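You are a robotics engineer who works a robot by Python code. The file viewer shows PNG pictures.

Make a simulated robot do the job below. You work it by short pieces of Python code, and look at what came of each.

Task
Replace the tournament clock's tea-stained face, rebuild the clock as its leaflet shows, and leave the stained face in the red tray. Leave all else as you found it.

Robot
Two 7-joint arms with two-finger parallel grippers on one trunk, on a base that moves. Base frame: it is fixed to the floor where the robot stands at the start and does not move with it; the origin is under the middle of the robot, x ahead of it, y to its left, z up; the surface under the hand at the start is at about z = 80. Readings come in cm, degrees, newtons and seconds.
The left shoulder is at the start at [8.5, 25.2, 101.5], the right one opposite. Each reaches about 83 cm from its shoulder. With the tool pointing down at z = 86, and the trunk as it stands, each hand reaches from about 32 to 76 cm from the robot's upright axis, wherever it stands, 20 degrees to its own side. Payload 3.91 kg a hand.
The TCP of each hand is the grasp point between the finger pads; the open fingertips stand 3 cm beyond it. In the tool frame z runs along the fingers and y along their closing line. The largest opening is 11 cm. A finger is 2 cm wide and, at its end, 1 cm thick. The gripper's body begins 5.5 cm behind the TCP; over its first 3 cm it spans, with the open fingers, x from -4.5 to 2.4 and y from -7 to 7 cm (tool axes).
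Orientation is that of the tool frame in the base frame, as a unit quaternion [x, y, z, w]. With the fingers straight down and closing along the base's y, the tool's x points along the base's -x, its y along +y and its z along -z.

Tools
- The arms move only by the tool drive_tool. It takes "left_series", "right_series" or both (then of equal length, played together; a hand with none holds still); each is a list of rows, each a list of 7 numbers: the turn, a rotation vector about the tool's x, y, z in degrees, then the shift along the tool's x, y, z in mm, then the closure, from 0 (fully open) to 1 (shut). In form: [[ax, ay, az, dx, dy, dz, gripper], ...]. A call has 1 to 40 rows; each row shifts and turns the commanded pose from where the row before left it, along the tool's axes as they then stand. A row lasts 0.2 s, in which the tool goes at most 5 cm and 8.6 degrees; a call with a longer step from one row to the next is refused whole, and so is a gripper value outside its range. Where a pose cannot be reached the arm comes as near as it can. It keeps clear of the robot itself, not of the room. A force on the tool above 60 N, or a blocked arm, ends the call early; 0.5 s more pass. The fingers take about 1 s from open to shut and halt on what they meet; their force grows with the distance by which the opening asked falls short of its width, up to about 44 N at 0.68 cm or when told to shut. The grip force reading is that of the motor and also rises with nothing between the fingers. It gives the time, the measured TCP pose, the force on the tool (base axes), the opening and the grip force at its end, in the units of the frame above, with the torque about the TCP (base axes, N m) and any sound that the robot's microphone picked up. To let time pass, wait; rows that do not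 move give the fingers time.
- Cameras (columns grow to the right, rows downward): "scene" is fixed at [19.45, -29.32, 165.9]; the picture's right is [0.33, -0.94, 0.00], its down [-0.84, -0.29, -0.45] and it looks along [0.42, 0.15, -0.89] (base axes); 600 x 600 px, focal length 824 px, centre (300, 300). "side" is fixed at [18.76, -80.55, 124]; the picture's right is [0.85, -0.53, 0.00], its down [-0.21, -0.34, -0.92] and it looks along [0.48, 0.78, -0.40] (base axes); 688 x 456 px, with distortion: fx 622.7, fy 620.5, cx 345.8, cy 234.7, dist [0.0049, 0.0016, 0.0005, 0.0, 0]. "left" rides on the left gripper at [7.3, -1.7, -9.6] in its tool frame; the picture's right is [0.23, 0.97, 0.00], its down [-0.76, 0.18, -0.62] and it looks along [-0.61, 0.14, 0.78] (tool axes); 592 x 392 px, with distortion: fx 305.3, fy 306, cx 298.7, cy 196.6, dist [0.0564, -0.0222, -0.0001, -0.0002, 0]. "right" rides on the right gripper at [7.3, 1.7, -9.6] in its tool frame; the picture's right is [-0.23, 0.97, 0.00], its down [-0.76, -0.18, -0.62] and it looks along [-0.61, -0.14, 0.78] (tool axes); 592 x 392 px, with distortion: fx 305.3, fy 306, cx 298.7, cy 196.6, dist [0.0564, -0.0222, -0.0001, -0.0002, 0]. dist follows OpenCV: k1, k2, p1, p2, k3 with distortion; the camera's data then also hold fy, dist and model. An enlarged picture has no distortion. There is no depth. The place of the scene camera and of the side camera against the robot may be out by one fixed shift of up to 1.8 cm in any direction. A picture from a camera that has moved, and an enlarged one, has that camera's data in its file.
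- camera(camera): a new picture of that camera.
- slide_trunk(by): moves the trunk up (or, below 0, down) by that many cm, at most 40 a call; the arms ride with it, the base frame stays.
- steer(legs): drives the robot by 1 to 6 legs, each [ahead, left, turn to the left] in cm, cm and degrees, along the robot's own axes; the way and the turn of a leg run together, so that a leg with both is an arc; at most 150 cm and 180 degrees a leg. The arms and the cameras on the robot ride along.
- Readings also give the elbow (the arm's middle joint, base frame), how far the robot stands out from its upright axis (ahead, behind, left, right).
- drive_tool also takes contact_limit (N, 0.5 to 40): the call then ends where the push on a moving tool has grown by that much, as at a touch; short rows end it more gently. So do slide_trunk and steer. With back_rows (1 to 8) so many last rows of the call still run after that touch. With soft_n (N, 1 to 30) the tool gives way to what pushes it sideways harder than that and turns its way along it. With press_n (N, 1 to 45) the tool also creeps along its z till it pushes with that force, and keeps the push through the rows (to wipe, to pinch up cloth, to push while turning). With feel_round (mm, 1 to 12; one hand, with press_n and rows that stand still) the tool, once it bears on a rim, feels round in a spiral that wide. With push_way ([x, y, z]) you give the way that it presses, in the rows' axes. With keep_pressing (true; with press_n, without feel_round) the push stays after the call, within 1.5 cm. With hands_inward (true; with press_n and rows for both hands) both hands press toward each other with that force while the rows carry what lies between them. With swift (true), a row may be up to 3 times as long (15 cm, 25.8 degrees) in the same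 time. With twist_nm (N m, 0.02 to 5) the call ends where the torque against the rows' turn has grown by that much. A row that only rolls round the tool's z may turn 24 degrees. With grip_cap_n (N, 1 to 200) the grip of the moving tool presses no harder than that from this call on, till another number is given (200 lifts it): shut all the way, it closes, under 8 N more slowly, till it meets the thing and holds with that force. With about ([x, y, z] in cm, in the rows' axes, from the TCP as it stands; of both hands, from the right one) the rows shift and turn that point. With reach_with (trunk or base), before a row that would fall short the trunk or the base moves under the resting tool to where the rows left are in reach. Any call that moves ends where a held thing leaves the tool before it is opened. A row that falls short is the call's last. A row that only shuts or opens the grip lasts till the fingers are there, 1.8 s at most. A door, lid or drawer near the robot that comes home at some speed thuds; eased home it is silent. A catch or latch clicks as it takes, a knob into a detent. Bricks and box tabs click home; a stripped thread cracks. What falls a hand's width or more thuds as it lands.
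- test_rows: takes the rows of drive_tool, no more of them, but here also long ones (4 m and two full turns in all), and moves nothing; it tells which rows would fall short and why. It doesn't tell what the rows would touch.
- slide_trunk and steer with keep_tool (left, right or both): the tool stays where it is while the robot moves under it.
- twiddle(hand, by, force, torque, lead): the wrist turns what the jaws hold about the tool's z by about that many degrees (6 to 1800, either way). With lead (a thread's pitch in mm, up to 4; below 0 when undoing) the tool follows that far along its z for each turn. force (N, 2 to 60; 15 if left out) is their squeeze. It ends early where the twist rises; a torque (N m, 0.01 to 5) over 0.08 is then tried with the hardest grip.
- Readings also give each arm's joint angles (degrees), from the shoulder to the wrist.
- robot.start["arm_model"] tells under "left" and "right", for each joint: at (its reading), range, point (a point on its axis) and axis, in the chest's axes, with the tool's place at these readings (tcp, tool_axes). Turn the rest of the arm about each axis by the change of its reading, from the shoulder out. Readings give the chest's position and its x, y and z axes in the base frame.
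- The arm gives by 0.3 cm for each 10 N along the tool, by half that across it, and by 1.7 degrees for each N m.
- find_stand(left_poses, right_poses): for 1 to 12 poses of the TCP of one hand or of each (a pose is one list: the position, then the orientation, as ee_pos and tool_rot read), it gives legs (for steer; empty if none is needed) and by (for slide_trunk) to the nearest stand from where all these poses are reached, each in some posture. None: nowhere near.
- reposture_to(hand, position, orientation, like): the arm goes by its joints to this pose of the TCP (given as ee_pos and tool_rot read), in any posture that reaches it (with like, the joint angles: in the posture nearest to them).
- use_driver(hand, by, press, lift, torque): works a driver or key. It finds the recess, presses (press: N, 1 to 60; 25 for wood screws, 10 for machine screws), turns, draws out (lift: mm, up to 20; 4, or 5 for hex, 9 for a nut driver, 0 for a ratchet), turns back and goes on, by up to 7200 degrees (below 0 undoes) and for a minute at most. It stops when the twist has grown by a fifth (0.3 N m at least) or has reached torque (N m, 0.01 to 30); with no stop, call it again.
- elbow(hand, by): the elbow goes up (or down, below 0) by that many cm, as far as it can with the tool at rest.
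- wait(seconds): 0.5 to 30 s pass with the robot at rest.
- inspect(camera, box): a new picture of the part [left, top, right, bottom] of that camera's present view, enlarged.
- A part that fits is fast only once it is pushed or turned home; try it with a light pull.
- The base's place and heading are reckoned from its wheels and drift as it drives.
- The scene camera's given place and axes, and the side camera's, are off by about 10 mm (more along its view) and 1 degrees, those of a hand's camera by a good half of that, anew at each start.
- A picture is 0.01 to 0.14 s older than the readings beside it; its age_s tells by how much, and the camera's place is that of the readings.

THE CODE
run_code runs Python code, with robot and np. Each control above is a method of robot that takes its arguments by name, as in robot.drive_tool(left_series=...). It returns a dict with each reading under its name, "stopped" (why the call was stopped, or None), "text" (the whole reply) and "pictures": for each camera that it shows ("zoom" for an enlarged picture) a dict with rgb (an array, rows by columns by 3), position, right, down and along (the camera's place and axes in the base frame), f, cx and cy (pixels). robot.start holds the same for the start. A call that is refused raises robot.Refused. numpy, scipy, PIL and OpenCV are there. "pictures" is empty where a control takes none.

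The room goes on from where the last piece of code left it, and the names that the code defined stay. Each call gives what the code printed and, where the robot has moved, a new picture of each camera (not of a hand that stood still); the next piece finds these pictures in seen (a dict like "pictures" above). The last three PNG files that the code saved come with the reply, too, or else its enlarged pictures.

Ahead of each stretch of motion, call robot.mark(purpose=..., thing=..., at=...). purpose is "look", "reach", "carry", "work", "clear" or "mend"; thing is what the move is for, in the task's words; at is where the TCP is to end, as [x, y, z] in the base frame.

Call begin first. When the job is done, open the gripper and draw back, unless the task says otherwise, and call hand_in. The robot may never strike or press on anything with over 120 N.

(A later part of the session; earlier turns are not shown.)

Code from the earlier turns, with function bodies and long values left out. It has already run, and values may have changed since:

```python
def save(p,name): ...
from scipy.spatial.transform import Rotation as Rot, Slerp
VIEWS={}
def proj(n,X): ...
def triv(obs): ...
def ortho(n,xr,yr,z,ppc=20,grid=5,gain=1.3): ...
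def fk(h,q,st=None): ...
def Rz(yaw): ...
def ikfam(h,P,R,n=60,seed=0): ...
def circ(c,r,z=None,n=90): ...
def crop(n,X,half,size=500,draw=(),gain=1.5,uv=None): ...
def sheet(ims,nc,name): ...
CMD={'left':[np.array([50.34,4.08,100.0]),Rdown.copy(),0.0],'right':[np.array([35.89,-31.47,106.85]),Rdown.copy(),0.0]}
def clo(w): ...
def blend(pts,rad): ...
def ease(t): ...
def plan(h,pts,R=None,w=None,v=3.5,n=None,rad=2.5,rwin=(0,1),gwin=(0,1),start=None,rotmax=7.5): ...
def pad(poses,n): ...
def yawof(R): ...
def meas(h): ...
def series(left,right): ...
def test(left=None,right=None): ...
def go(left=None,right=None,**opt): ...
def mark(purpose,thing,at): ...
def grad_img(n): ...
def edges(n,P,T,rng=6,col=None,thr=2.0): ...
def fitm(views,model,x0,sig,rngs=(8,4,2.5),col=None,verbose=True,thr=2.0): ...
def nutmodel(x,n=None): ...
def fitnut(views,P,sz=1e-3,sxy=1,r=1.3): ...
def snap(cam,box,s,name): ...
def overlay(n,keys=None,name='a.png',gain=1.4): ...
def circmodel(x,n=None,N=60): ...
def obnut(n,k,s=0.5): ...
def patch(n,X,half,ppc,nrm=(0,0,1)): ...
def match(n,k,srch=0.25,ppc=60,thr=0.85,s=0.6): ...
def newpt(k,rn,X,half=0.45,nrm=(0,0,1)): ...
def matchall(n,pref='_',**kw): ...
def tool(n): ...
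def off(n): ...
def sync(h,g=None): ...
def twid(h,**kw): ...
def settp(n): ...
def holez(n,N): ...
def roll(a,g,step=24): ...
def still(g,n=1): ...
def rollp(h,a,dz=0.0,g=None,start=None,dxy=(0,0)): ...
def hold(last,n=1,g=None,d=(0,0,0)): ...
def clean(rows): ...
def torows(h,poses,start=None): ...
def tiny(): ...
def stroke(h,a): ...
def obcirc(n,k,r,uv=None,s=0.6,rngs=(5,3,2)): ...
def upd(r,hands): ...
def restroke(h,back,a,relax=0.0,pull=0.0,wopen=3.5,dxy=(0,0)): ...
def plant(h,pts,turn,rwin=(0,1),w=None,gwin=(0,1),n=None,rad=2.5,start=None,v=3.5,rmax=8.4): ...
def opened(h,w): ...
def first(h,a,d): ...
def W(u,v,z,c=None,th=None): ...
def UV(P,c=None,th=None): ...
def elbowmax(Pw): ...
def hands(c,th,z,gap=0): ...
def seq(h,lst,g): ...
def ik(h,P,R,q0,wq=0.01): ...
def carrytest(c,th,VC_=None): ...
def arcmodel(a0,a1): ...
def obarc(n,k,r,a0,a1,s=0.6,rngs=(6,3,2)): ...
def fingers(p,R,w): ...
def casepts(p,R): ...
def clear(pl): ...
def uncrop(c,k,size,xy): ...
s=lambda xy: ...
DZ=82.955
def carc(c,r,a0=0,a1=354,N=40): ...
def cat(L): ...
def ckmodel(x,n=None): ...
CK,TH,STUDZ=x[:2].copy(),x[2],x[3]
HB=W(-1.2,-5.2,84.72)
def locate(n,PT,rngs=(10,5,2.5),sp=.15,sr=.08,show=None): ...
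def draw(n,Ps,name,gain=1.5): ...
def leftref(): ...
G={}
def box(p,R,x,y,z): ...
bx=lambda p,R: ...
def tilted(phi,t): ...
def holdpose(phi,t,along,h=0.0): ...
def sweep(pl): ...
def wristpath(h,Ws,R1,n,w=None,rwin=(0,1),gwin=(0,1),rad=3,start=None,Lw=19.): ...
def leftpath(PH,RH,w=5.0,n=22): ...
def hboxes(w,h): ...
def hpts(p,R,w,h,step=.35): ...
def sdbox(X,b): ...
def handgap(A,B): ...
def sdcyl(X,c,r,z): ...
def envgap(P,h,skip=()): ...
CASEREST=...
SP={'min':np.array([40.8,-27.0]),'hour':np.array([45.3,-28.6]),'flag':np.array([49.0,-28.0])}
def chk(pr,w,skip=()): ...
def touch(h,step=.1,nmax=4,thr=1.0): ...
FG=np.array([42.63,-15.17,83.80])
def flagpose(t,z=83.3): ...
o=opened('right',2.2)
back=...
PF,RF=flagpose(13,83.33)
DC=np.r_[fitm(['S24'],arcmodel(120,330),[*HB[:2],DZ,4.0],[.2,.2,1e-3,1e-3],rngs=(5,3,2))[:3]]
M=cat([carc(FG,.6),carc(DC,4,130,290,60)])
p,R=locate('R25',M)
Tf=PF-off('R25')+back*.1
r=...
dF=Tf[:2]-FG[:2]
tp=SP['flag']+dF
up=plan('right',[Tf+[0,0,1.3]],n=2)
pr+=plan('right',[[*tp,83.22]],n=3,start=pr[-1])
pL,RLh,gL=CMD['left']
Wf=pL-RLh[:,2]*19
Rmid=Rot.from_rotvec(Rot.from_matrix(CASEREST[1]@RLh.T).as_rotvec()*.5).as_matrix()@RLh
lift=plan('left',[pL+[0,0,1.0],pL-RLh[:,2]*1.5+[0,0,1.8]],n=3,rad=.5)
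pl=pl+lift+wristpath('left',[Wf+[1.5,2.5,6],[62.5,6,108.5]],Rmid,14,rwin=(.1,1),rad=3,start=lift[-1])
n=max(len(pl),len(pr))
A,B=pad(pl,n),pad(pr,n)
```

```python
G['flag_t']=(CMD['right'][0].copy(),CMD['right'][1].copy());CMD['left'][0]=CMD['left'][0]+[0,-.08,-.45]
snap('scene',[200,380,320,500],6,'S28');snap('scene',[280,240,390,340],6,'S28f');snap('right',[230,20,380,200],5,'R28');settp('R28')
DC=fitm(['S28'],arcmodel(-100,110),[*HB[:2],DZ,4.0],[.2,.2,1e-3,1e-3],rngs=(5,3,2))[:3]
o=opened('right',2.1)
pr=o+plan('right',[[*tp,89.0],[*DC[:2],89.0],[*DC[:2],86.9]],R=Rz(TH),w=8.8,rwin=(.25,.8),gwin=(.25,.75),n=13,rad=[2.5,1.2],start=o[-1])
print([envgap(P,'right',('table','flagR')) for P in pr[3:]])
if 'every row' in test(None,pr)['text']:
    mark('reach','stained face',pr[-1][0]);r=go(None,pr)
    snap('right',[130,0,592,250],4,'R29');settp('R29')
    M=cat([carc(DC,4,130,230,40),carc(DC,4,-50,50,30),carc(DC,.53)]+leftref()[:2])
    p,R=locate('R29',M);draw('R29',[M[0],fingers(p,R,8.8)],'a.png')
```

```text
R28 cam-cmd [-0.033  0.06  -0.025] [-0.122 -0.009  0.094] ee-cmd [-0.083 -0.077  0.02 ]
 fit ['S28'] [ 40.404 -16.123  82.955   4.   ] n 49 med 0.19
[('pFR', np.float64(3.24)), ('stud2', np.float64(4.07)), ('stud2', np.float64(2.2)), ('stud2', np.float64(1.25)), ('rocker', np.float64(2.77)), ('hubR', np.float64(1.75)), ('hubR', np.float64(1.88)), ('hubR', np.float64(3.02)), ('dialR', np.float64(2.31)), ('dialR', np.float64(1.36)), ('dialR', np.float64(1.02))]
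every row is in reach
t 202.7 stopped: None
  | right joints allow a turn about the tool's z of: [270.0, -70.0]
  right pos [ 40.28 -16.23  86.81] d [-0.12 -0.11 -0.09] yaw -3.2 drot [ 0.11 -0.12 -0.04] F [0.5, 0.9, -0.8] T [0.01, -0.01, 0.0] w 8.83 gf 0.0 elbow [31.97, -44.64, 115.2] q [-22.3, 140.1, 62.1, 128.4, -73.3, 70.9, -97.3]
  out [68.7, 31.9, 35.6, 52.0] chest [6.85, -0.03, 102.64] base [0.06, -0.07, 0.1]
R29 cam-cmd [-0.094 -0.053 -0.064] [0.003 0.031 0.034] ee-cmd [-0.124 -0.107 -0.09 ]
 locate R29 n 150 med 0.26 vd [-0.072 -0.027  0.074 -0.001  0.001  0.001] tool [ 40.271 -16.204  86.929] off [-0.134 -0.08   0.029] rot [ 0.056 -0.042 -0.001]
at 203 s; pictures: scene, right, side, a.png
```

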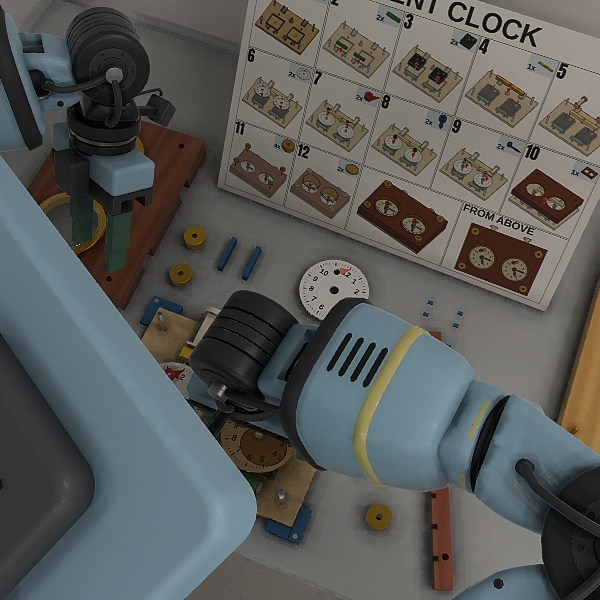

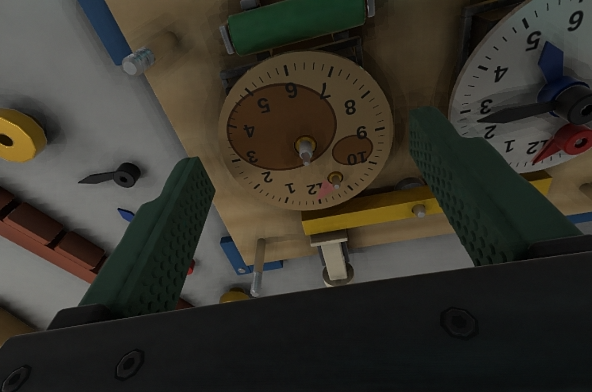

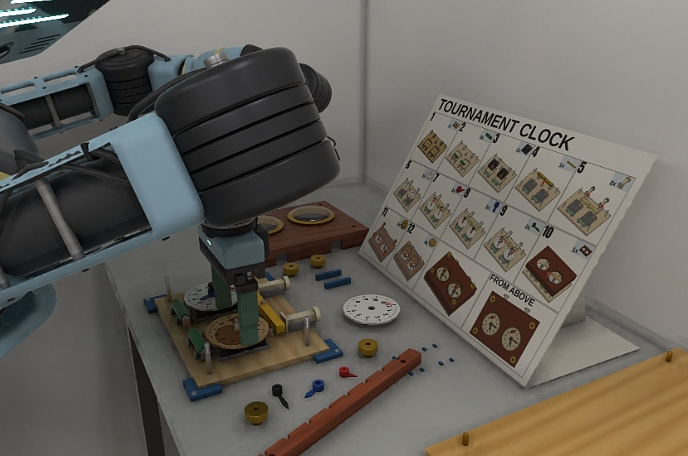

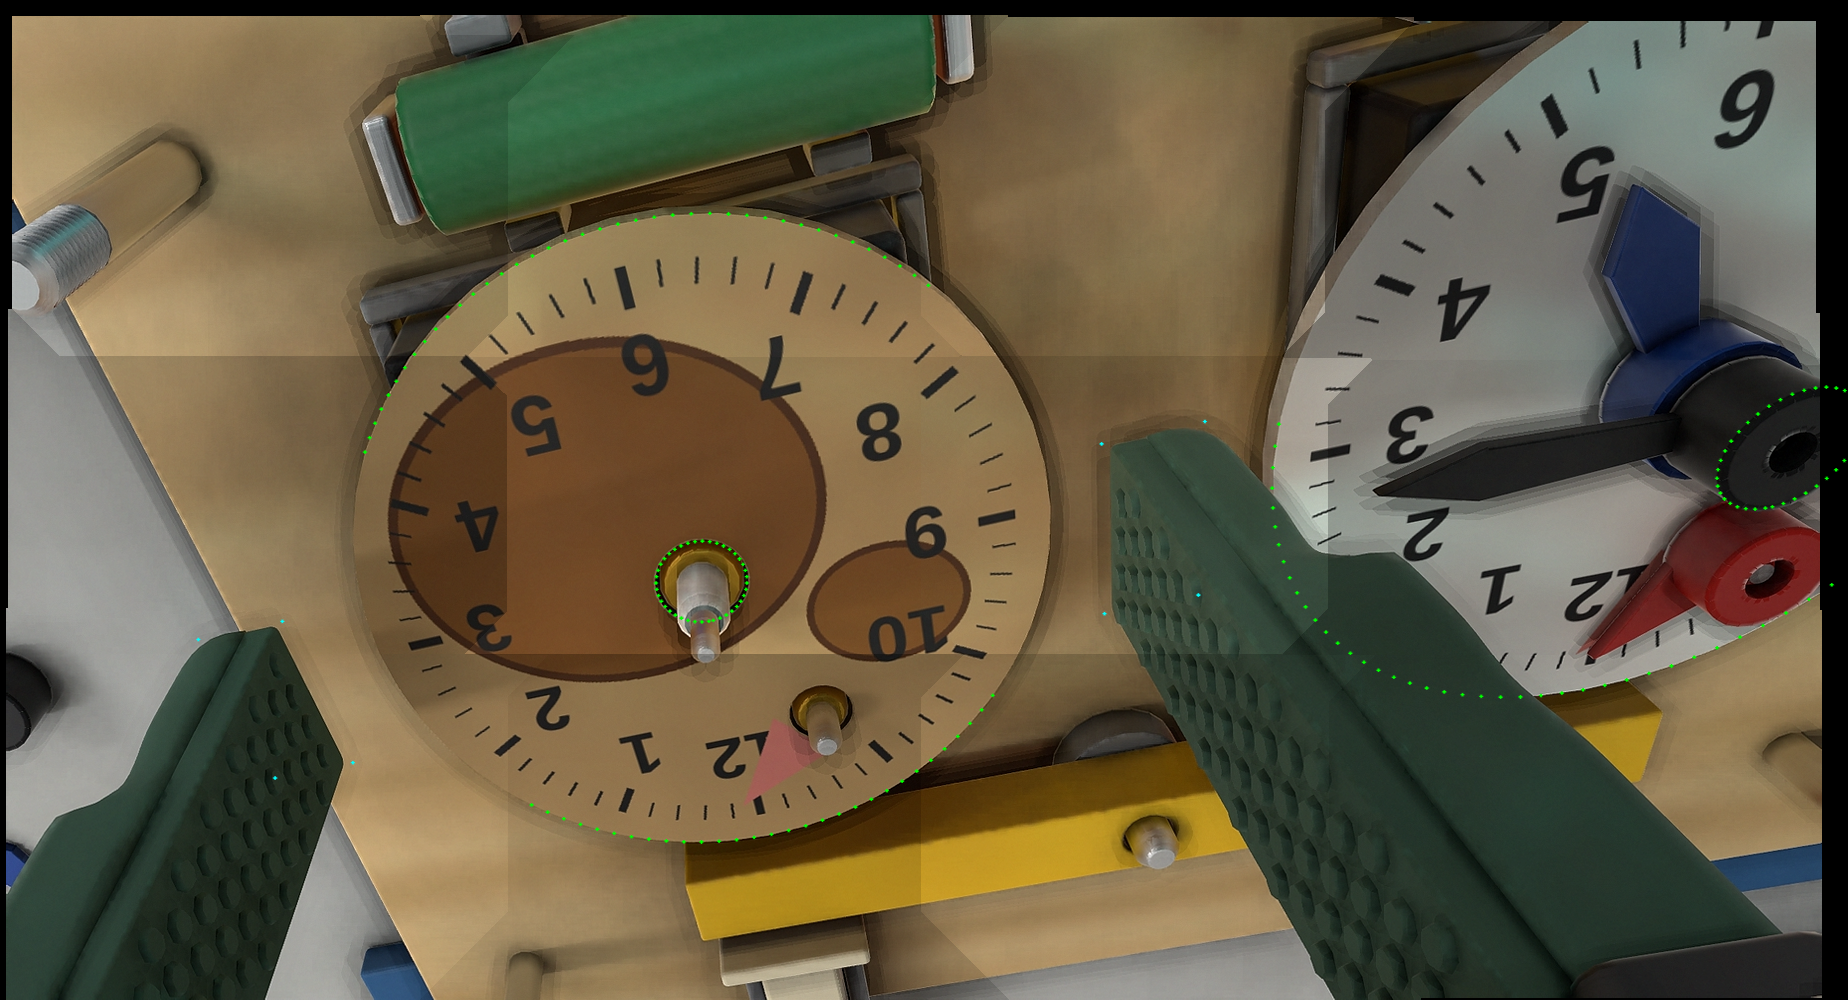

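```python
Td=np.r_[DC[:2],85.5]-off('R29')*[.8,1,0]
pr=plan('right',[Td+[0,0,.8],Td],w=8.6,n=4,rad=.3)
r=go(None,pr,contact_limit=4)
if not r['stopped']:
    r=go(None,hold(CMD['right'],3,g=1.0),grip_cap_n=16)
    G['dial']=(CMD['right'][0].copy(),CMD['right'][1].copy())
    mark('carry','stained face off the movement',Td+[0,0,3])
    pr=plan('right',[Td+[0,0,.35]],n=3)
    r=go(None,pr+hold(pr[-1],2),contact_limit=6)
    snap('side',[170,290,300,380],6,'D30');snap('right',[200,40,420,240],4,'R30');settp('R30')
    sheet([crop('D30',HB-[0,0,1.2],260,750),crop('R30',DC,400,750)],2,'a.png')
```

```text
t 203.8 stopped: None
  | right joints allow a turn about the tool's z of: [270.0, -70.0]
  right pos [ 40.47 -15.98  85.44] d [-0.04  0.06 -0.06] yaw -3.2 drot [ 0.11 -0.12 -0.04] F [0.7, -0.2, 0.5] T [0.0, 0.01, 0.02] w 8.66 gf 0.1 elbow [32.83, -44.35, 114.68] q [-23.7, 140.8, 60.8, 128.3, -75.4, 69.4, -96.5]
  out [68.7, 31.9, 35.6, 51.7] chest [6.86, -0.03, 102.64] base [0.06, -0.07, 0.1]
t 205.2 stopped: None
  | right joints allow a turn about the tool's z of: [270.0, -70.0]
  right pos [ 40.46 -15.98  85.44] d [-0.05  0.06 -0.06] yaw -3.2 drot [ 0.11 -0.12 -0.04] F [-0.2, -0.3, -0.7] T [-0.01, -0.02, -0.02] w 7.89 gf 13.1 elbow [32.83, -44.35, 114.68] q [-23.7, 140.8, 60.8, 128.4, -75.4, 69.3, -96.5]
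  out [68.7, 31.9, 35.6, 51.7] chest [6.86, -0.03, 102.64] base [0.06, -0.07, 0.1]
  mean right [0.3, -0.08, 0.19]
t 206.4 stopped: None
  | right joints allow a turn about the tool's z of: [270.0, -70.0]
  right pos [ 40.42 -16.04  85.87] d [-0.09  0.    0.02] yaw -3.2 drot [ 0.23 -0.12 -0.04] F [0.2, 0.4, -0.8] T [-0.03, 0.04, 0.0] w 7.89 gf 13.0 elbow [32.57, -44.32, 114.78] q [-23.3, 140.8, 61.1, 128.3, -74.8, 69.7, -96.7]
  out [68.7, 31.9, 35.6, 51.7] chest [6.86, -0.03, 102.64] base [0.06, -0.07, 0.1]
  mean right [-0.5, -0.19, -0.54]
R30 cam-cmd [-0.106  0.023 -0.007] [-0.023 -0.173  0.036] ee-cmd [-0.092  0.003  0.02 ]
at 206 s; pictures: scene, right, side, a.png
```

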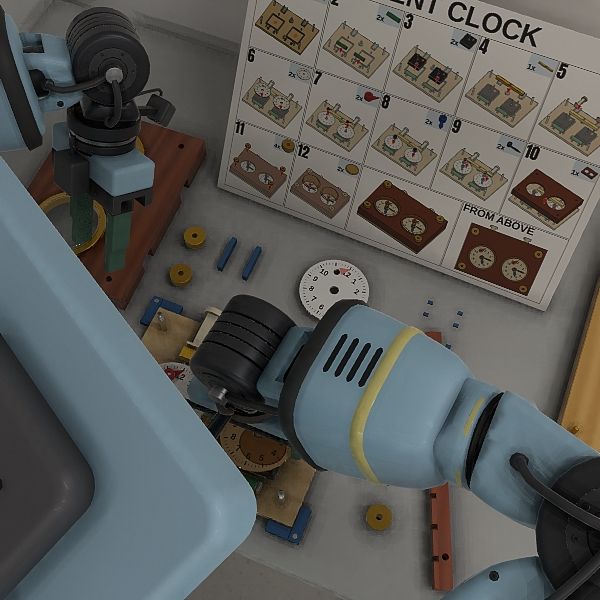

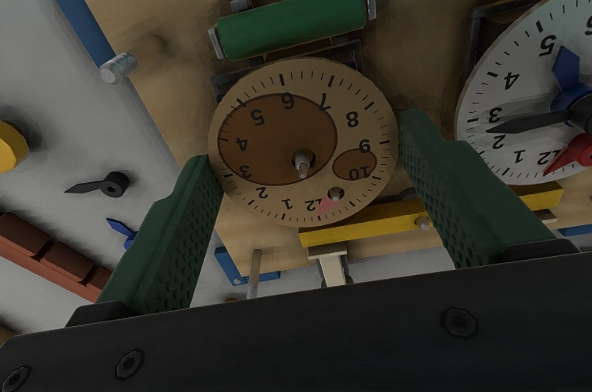

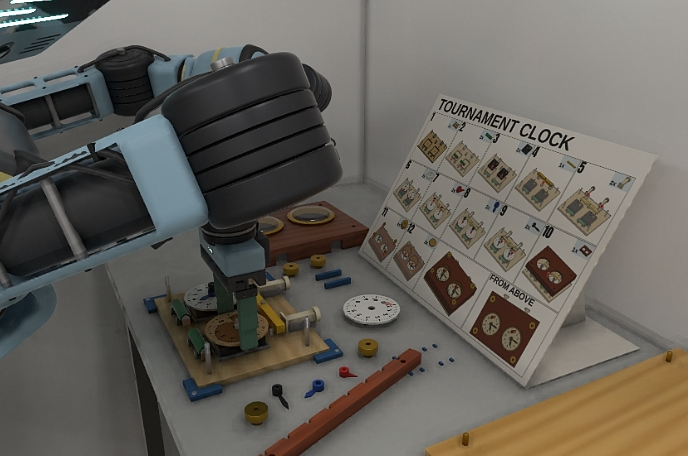

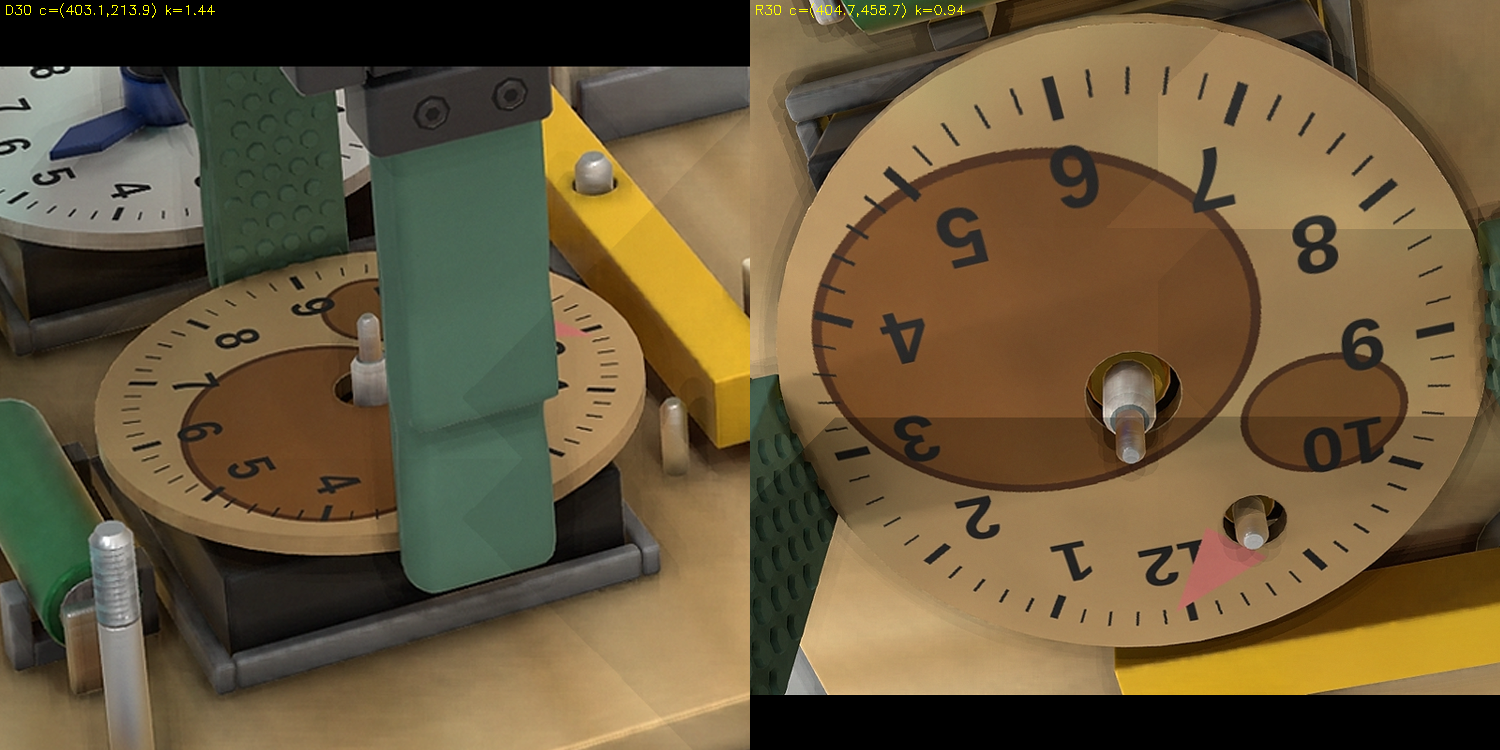

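```python
up=plan('right',[Td+[0,0,2.4]],n=4)
pr=up+plant('right',[Td+[0,0,5],[38.5,-45,92],[36.8,-69,91]],-72,rwin=(.15,.95),n=20,rad=[2.2,8],start=up[-1])
print(max(np.linalg.norm(x[3:6]) for x in torows('right',pr)))
r=test(None,pr+plan('right',[[36.5,-75,84]],n=3,start=pr[-1]))
if 'every row' in r['text']:
    mark('carry','stained face to the red tray',[36.5,-74,83.5]);r=go(None,pr)
```

```text
41.076210476655405
every row is in reach
t 211.6 stopped: None
  | right joints allow a turn about the tool's z of: [290.0, -50.0]
  right pos [ 36.64 -69.09  90.97] d [-0.16 -0.09 -0.03] yaw -75.3 drot [-0.14 -0.18 -0.13] F [0.0, 0.3, 0.1] T [-0.01, 0.0, -0.04] w 7.89 gf 13.5 elbow [9.58, -58.3, 99.76] q [3.4, 84.1, 53.0, 80.4, -99.1, 110.0, -119.9]
  out [68.7, 31.9, 35.6, 73.8] chest [6.91, 0.01, 102.84] base [0.06, -0.07, 0.1]
at 212 s; pictures: scene, right, side
```

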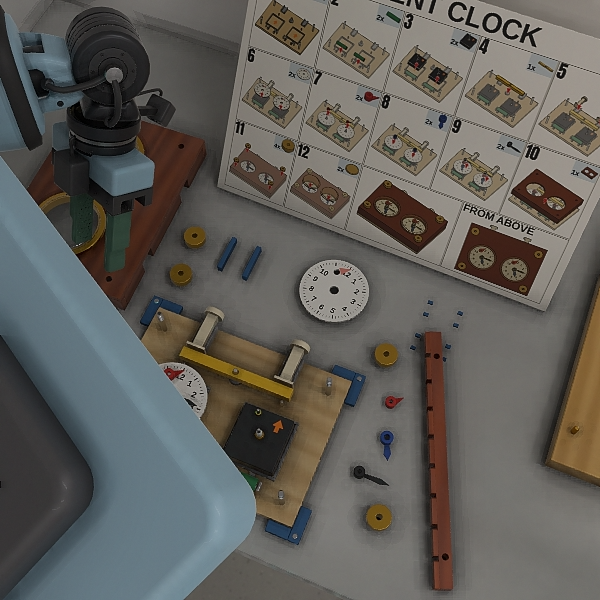

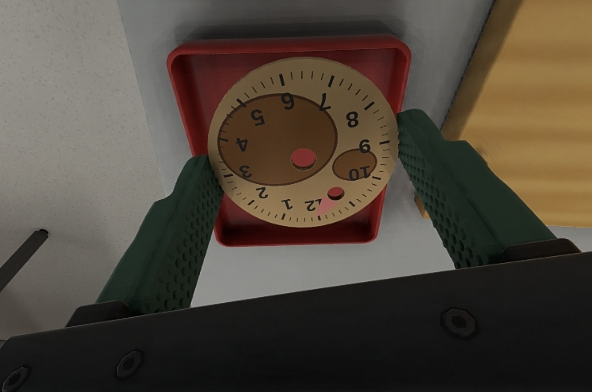

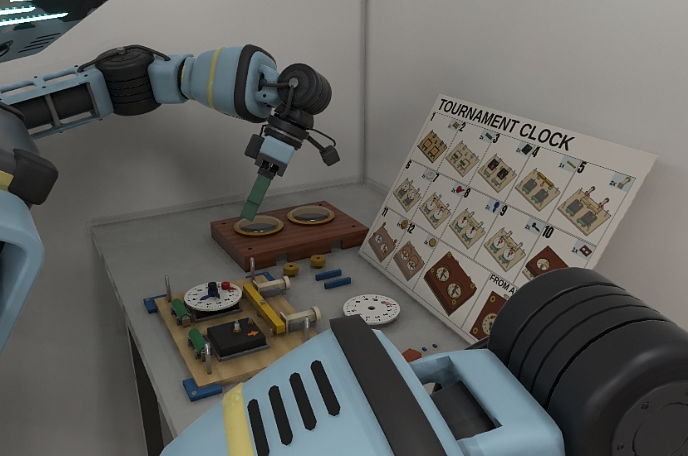

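```python
snap('right',[140,10,450,270],2.5,'R31');settp('R31')
snap('scene',[130,240,430,550],6,'S31');snap('side',[130,240,400,400],5,'D31')
# rim height from the same corner seen in R7 and R31
save(ortho('R31',(24,48),(-88,-62),82.0,32,2),'a.png')
save(VIEWS['R31'],'b.png')
save(crop('S31',W(-1.2,-5.2,82.7),230,800),'c.png')
```

```text
R31 cam-cmd [-0.206 -0.083 -0.074] [-0.122 -0.088 -0.123] ee-cmd [-0.16 -0.09 -0.03]
at 212 s; pictures: a.png, b.png, c.png
```

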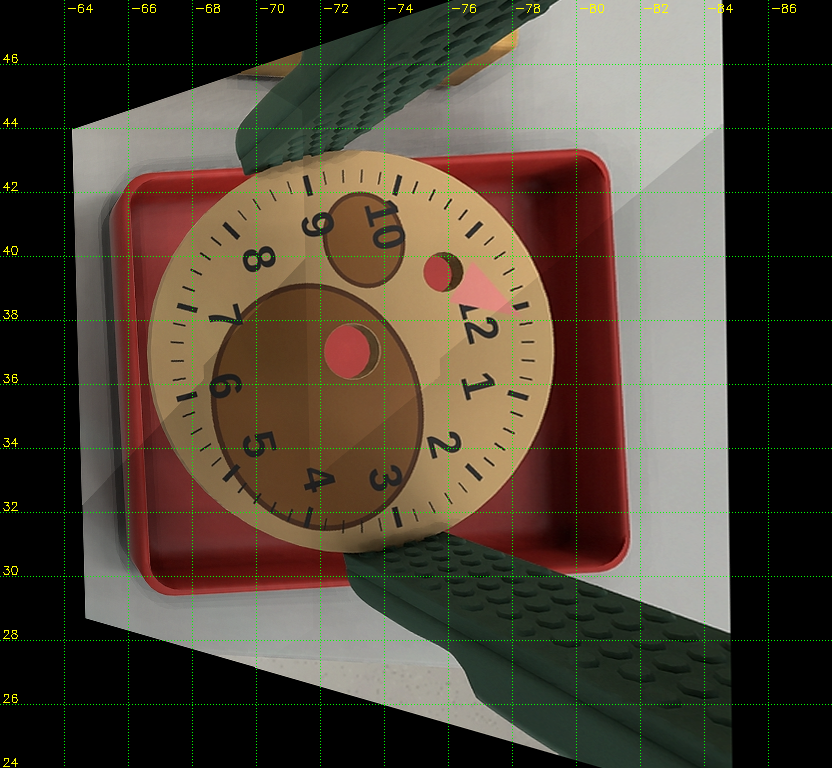

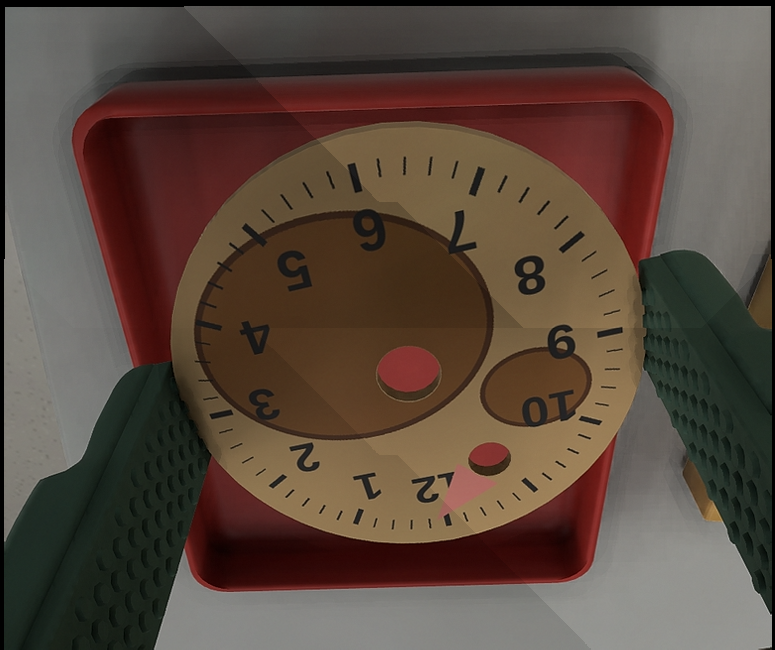

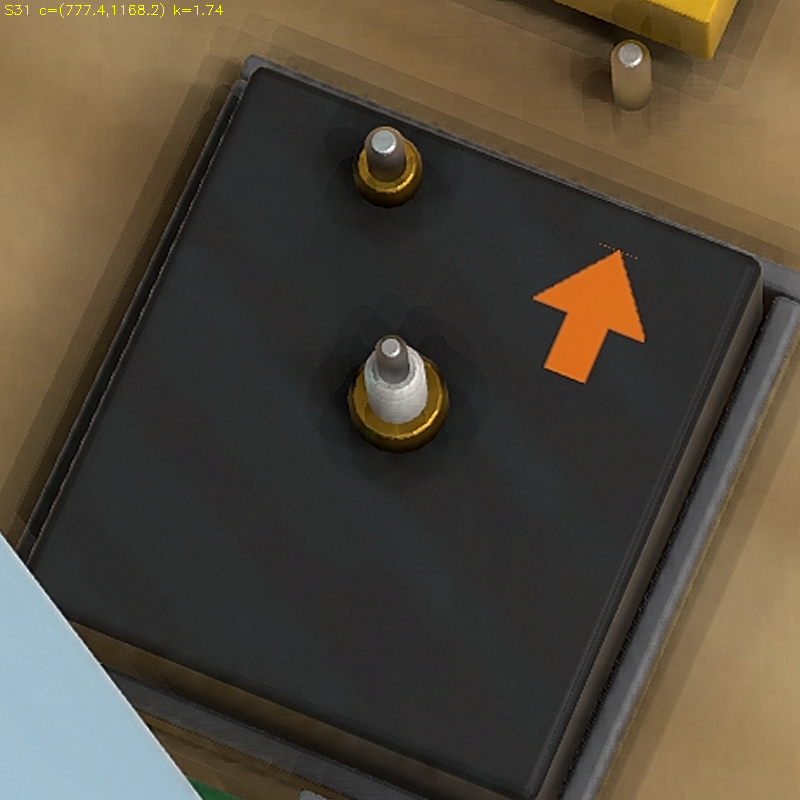

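```python
TR=np.array([36.5,-73.25])
pr=plan('right',[[*TR,87.5],[*TR,83.9]],n=8,rad=2)
r=go(None,pr)
pr=plan('right',[[*TR,83.0]],n=6);r=go(None,pr,contact_limit=2.5)
```

```text
t 213.5 stopped: None
  | right joints allow a turn about the tool's z of: [300.0, -40.0]
  right pos [ 36.46 -73.19  83.84] d [-0.04  0.06 -0.06] yaw -75.3 drot [-0.23 -0.11 -0.13] F [-0.2, -0.3, 0.5] T [0.01, -0.01, 0.02] w 7.89 gf 13.5 elbow [9.34, -58.88, 99.43] q [-0.5, 84.4, 44.4, 71.0, -97.3, 96.7, -127.8]
  out [68.7, 31.9, 35.6, 78.1] chest [6.92, 0.01, 102.84] base [0.06, -0.07, 0.1]
t 215.1 stopped: stopped in row 6 (right hand): the force on the tool changed by as much as was asked; the commanded pose now lies on the row's line, as far along as the tool got
  | right joints allow a turn about the tool's z of: [300.0, -40.0]
  | stopped in row 6 (right hand): the force on the tool changed by as much as was asked; the commanded pose now lies on the row's line, as far along as the tool got
  right pos [ 36.43 -73.3   83.36] d [-0.07 -0.05  0.36] yaw -75.3 drot [-0.23 -0.11 -0.13] F [-0.2, -1.3, 1.0] T [0.02, 0.04, 0.02] w 7.89 gf 12.8 elbow [9.43, -58.19, 99.28] q [-0.6, 84.2, 44.0, 71.1, -97.4, 96.3, -127.8]
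  out [68.7, 31.9, 35.6, 78.1] chest [6.9, 0.01, 102.84] base [0.06, -0.07, 0.1]
at 215 s; pictures: scene, right, side
```

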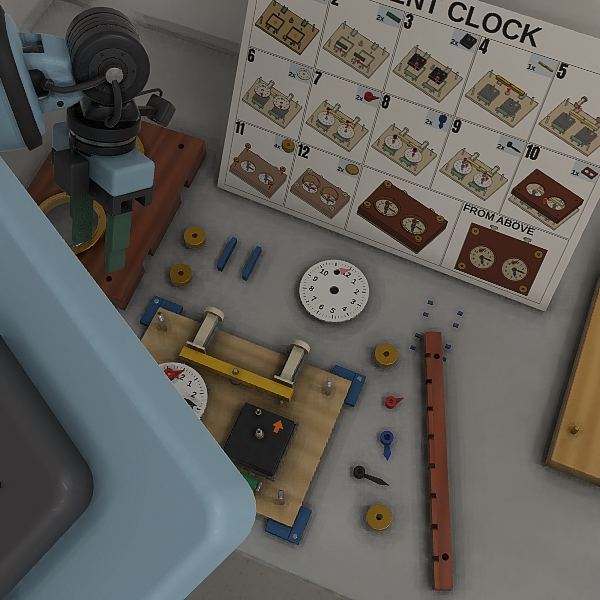

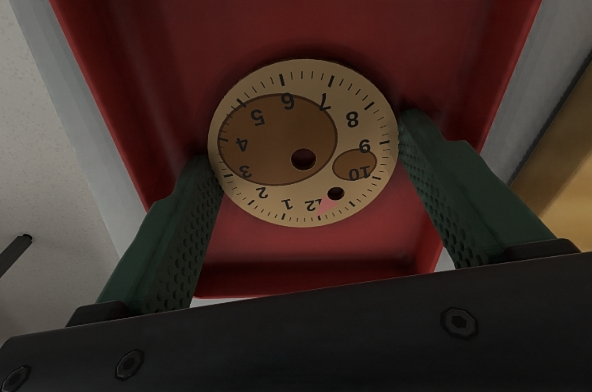

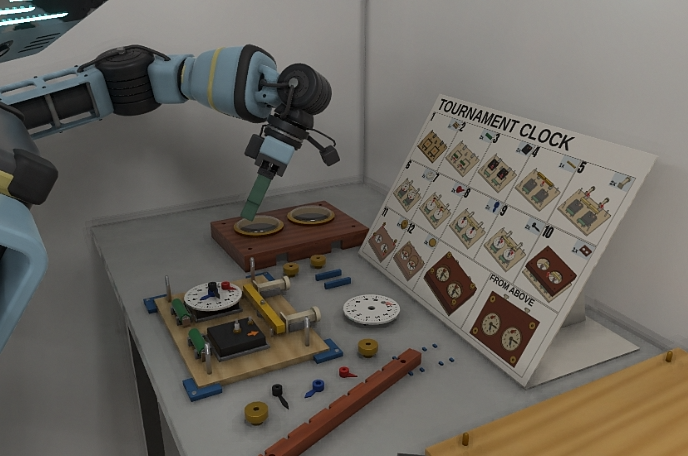

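```python
CMD['right'][0]=np.array([*TR,83.36])
FZ=81.25
def facemodel(x,n=None):
    c=x[:3];a=np.radians(x[3]);h=c+x[4]*np.array([np.cos(a),np.sin(a),0])
    return cat([carc(c,4.0,-80,80),carc(c,x[5],N=24),carc(h,x[6],N=24)])
FM=fitm(['S31','D31'],facemodel,[59.72,-17.92,FZ,10.8,2.4,.54,.37],[.2,.2,.1,3,.1,.05,.05],rngs=(4,3,2))
def pinmodel(x,n=None):
    c=np.array([x[0],x[1],0]);a=np.radians(x[2]);h=c+2.4*np.array([np.cos(a),np.sin(a),0])
    return cat([carc(c+[0,0,x[3]],.09,N=16),carc(h+[0,0,x[4]],.11,N=16),carc(c+[0,0,82.66],.47,100,260,20),carc(h+[0,0,82.66],.31,100,260,20)])
tipC=triv([('S31',uncrop(proj('S31',W(-1.2,-5.2,82.7)),800/460,800,(391,347))),('R29',(706,654))]);tipF=triv([('S31',uncrop(proj('S31',W(-1.2,-5.2,82.7)),800/460,800,(383,141))),('R29',(827,746))]);print(tipC,tipF)
PM=fitm(['S31'],pinmodel,[*tipC[0][:2],22.5,tipC[0][2],tipF[0][2]],[.2,.2,3,1e-3,1e-3],rngs=(3,2,2))
sheet([crop('S31',W(-.2,-4.7,83.2),110,600,draw=[pinmodel(PM)[0]]),crop('D31',W(-.2,-4.7,83.2),110,600,draw=[pinmodel(PM)[0]]),crop('S31',FM[:3],210,600,draw=[facemodel(FM)[0]])],3,'a.png')
DY=PM[2]-FM[3];print('turn needed',DY)
o=hold(CMD['right'],1,d=(0,0,.06),g=clo(8.7));o+=hold(o[-1],1)
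for t in(0,10,15):
    R=tilted(TH-DY+180,t);p=FM[:3]-[0,0,.62]-R[:,2]*3
    pr=o+plan('right',[[*TR,91],[46,-42,91],[p[0],p[1],89],p],R=R,n=24,rwin=(.12,.85),rad=[3,8,3],start=o[-1])
    R2=tilted(TH+180,t);p2=np.r_[PM[:2],DZ]-[0,0,.62]-R2[:,2]*3
    print(t);test(None,pr+[(p+[0,0,7],R,pr[-1][2]),(p2+[0,0,5],R2,pr[-1][2]),(p2,R2,pr[-1][2])])
```

```text
fit ['S31', 'D31'] [ 59.755 -17.923  81.24   10.842   2.401   0.541   0.39 ] n 172 med 0.01
(array([ 40.429, -16.118,  84.483]), [0.006, 0.006]) (array([ 42.625, -15.166,  83.659]), [0.01, 0.01])
 fit ['S31'] [ 40.436 -16.108  23.173  84.483  83.659] n 67 med 0.28
turn needed 12.331446991854103
0
right hand would fall short: row 23, 24, 25, 26, 27 (row 23: joint 2 at its end (1 is at the shoulder); short by 2.2 cm and 0.0 degrees; another posture of the arm reaches the last pose; with reach_with the robot looks for a place from which the rows are in reach)
10
every row is in reach
15
every row is in reach
at 215 s; pictures: scene, side, a.png
```

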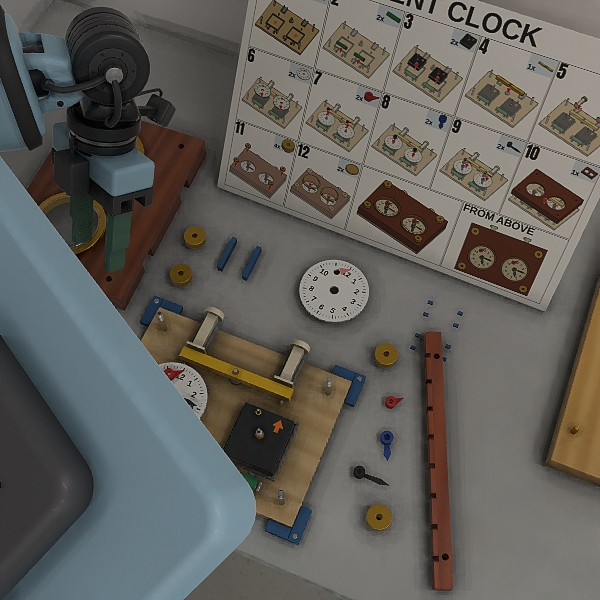

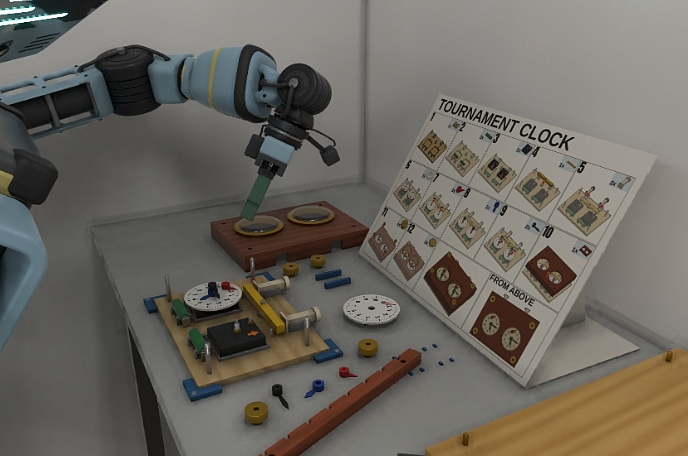

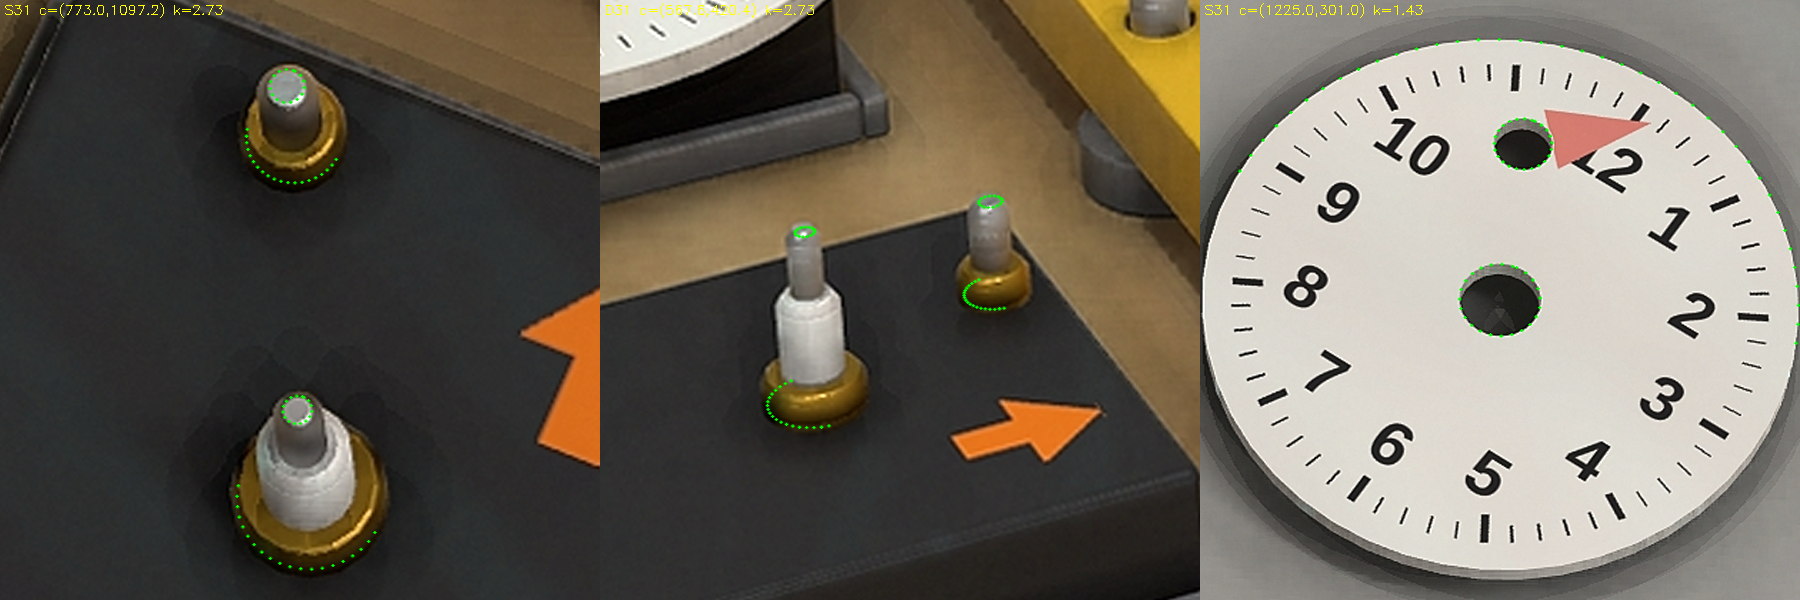

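```python
TLT=12
RN=tilted(TH-DY+180,TLT);PN=FM[:3]-[0,0,.6]-RN[:,2]*3
pr=o+plan('right',[[*TR,90],[46,-42,90.5],[PN[0],PN[1],88.5],PN+[0,0,1.4]],R=RN,w=8.8,n=26,rwin=(.1,.85),gwin=(.2,.5),rad=[2.5,8,2.5],start=o[-1])
print(max(np.linalg.norm(x[3:6]) for x in torows('right',pr)),min([envgap(P,'right',('table','face')) for P in pr[12:]],key=lambda t:t[1]))
if 'every row' in test(None,pr)['text']:
    mark('clear','stained face, left in the red tray',[*TR,90]);r=go(None,pr[:2])
    snap('right',[140,10,450,270],2.5,'R32');settp('R32')
    mark('reach','new face',pr[-1][0]);r=go(None,pr[2:])
    snap('right',[170,20,450,260],4,'R33');settp('R33')
    M=cat([facemodel(FM),carc(FM[:3],4,130,230,40)])
    p,R=locate('R33',M);draw('R33',[M[0],fingers(p,R,8.8)],'a.png');save(VIEWS['R32'],'b.png')
```

```text
39.47542880265136 ('pFR', np.float64(3.21))
every row is in reach
t 215.9 stopped: None
  | right joints allow a turn about the tool's z of: [300.0, -40.0]
  right pos [ 36.42 -73.37  83.42] d [-0.08 -0.12  0.  ] yaw -75.3 drot [-0.23 -0.11 -0.13] F [-1.3, -0.6, 0.5] T [0.02, 0.0, -0.02] w 8.66 gf 0.0 elbow [9.43, -58.19, 99.28] q [-0.5, 84.1, 44.2, 71.1, -97.5, 96.5, -127.8]
  out [68.7, 31.9, 35.6, 78.1] chest [6.91, 0.01, 102.84] base [0.06, -0.07, 0.1]
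R32 cam-cmd [-0.086 -0.071 -0.049] [-0.231 -0.18  -0.084] ee-cmd [-0.08 -0.12  0.  ]
t 221.4 stopped: None
  | right joints allow a turn about the tool's z of: [270.0, -60.0]
  right pos [ 59.12 -17.89  85.05] d [-0.03 -0.13  0.08] yaw -15.5 drot [-0.08  0.2   0.01] F [-0.2, 0.4, -0.3] T [-0.01, 0.0, -0.02] w 8.72 gf 0.1 elbow [36.89, -41.08, 108.9] q [-39.2, 146.9, 70.9, 95.0, -89.1, 76.0, -103.5]
  out [68.7, 31.9, 35.6, 48.5] chest [6.9, 0.01, 102.89] base [0.06, -0.07, 0.1]
R33 cam-cmd [-0.135 -0.101 -0.046] [-0.084  0.312  0.029] ee-cmd [-0.034 -0.134  0.076]
 locate R33 n 105 med 0.82 vd [ 0.056 -0.057 -0.164  0.008  0.021  0.016] tool [ 59.193 -17.88   84.849] off [ 0.039 -0.124 -0.126] rot [-0.073  0.276  0.035]
at 221 s; pictures: scene, right, side, a.png, b.png
```

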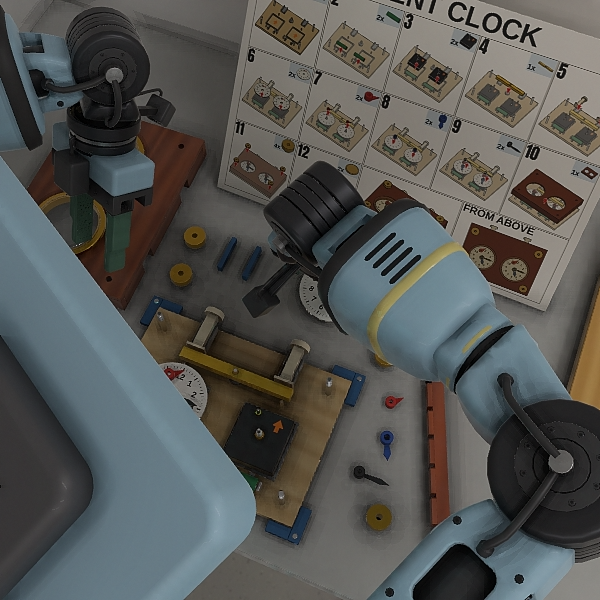

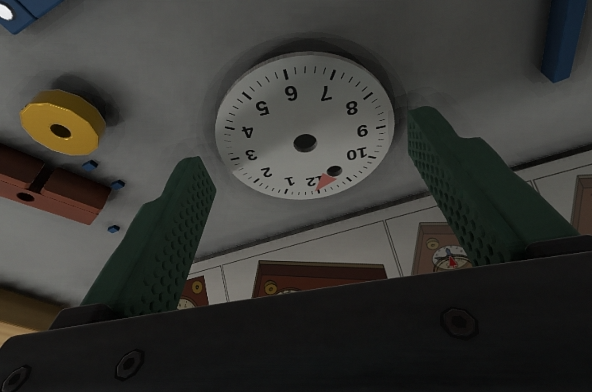

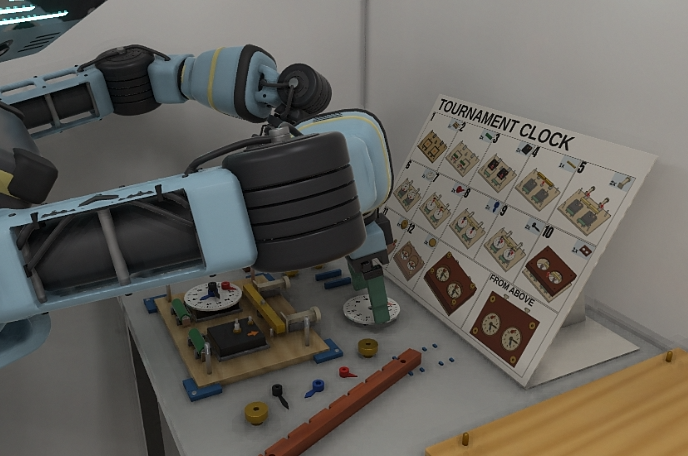

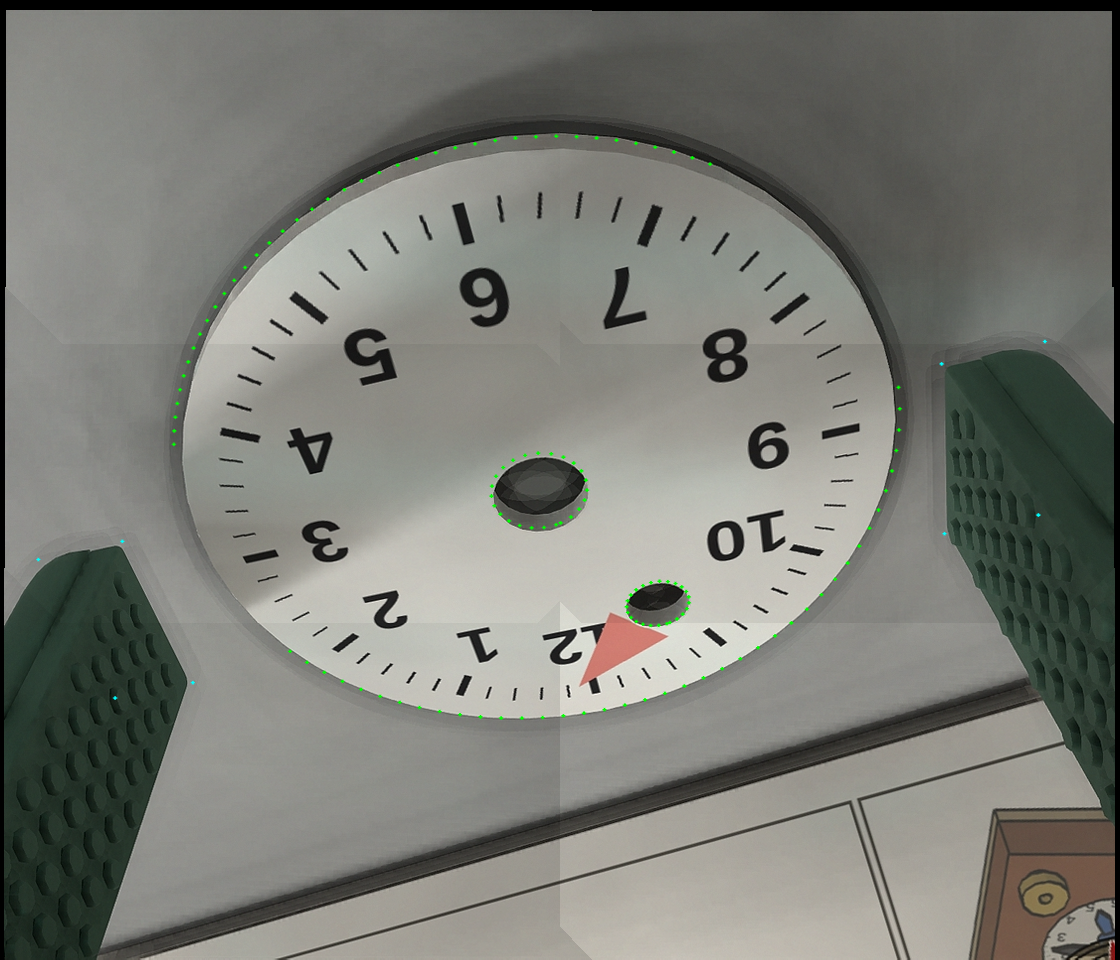

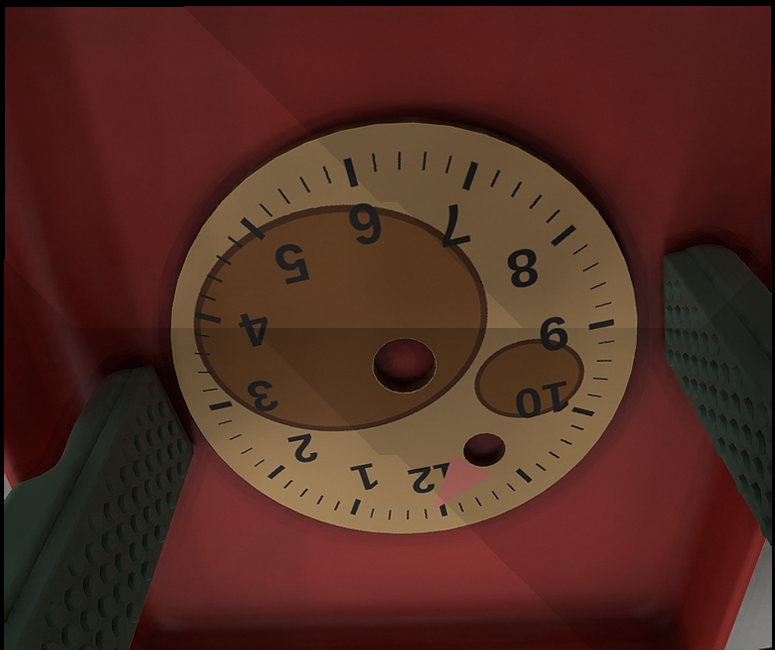

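```python
def ticks(c,a12,hw=.075,r0=3.28,r1=3.55,skip=(0,)):
    P=[];Tn=[]
    for k in range(12):
        if k in skip: continue
        a=np.radians(a12-30*k);d=np.array([np.cos(a),np.sin(a),0]);nn=np.array([-d[1],d[0],0])
        for s_ in(-1,1):
            for r_ in np.linspace(r0,r1,3): P.append(c+d*r_+nn*hw*s_);Tn.append(d)
    return np.array(P),np.array(Tn)
x=fitm(['S31'],lambda x,n=None:ticks(np.r_[x[:2],FM[2]],x[2],x[3]),[FM[0],FM[1],FM[3]-26,.075],[.1,.1,3,.05],rngs=(4,2.5,2));HOFF=FM[3]-x[2];TW=x[3];print('hole-12',HOFF)
def face2(c,a12,arc=(-80,80)):
    a=np.radians(a12+HOFF);return cat([carc(c,4.0,*arc),carc(c,.54,N=24),carc(c+2.4*np.array([np.cos(a),np.sin(a),0]),.39,N=24),ticks(c,a12,TW)])
A12=x[2];FC=np.r_[x[:2],FM[2]]
M=face2(FC,A12);p,R=locate('R33',M,rngs=(6,4,2.5));draw('R33',[M[0]],'a.png')
print('face in tool',R.T@(FC-p))
```

```text
fit ['S31'] [ 59.763 -17.928 -15.134   0.053] n 66 med 0.04
hole-12 25.97528680136908
 locate R33 n 93 med 0.75 vd [ 0.046 -0.024 -0.136 -0.019  0.019  0.002] tool [ 59.183 -17.847  84.876] off [ 0.029 -0.091 -0.098] rot [-0.1    0.274  0.021]
face in tool [0.173 0.088 3.678]
at 221 s; pictures: a.png
```

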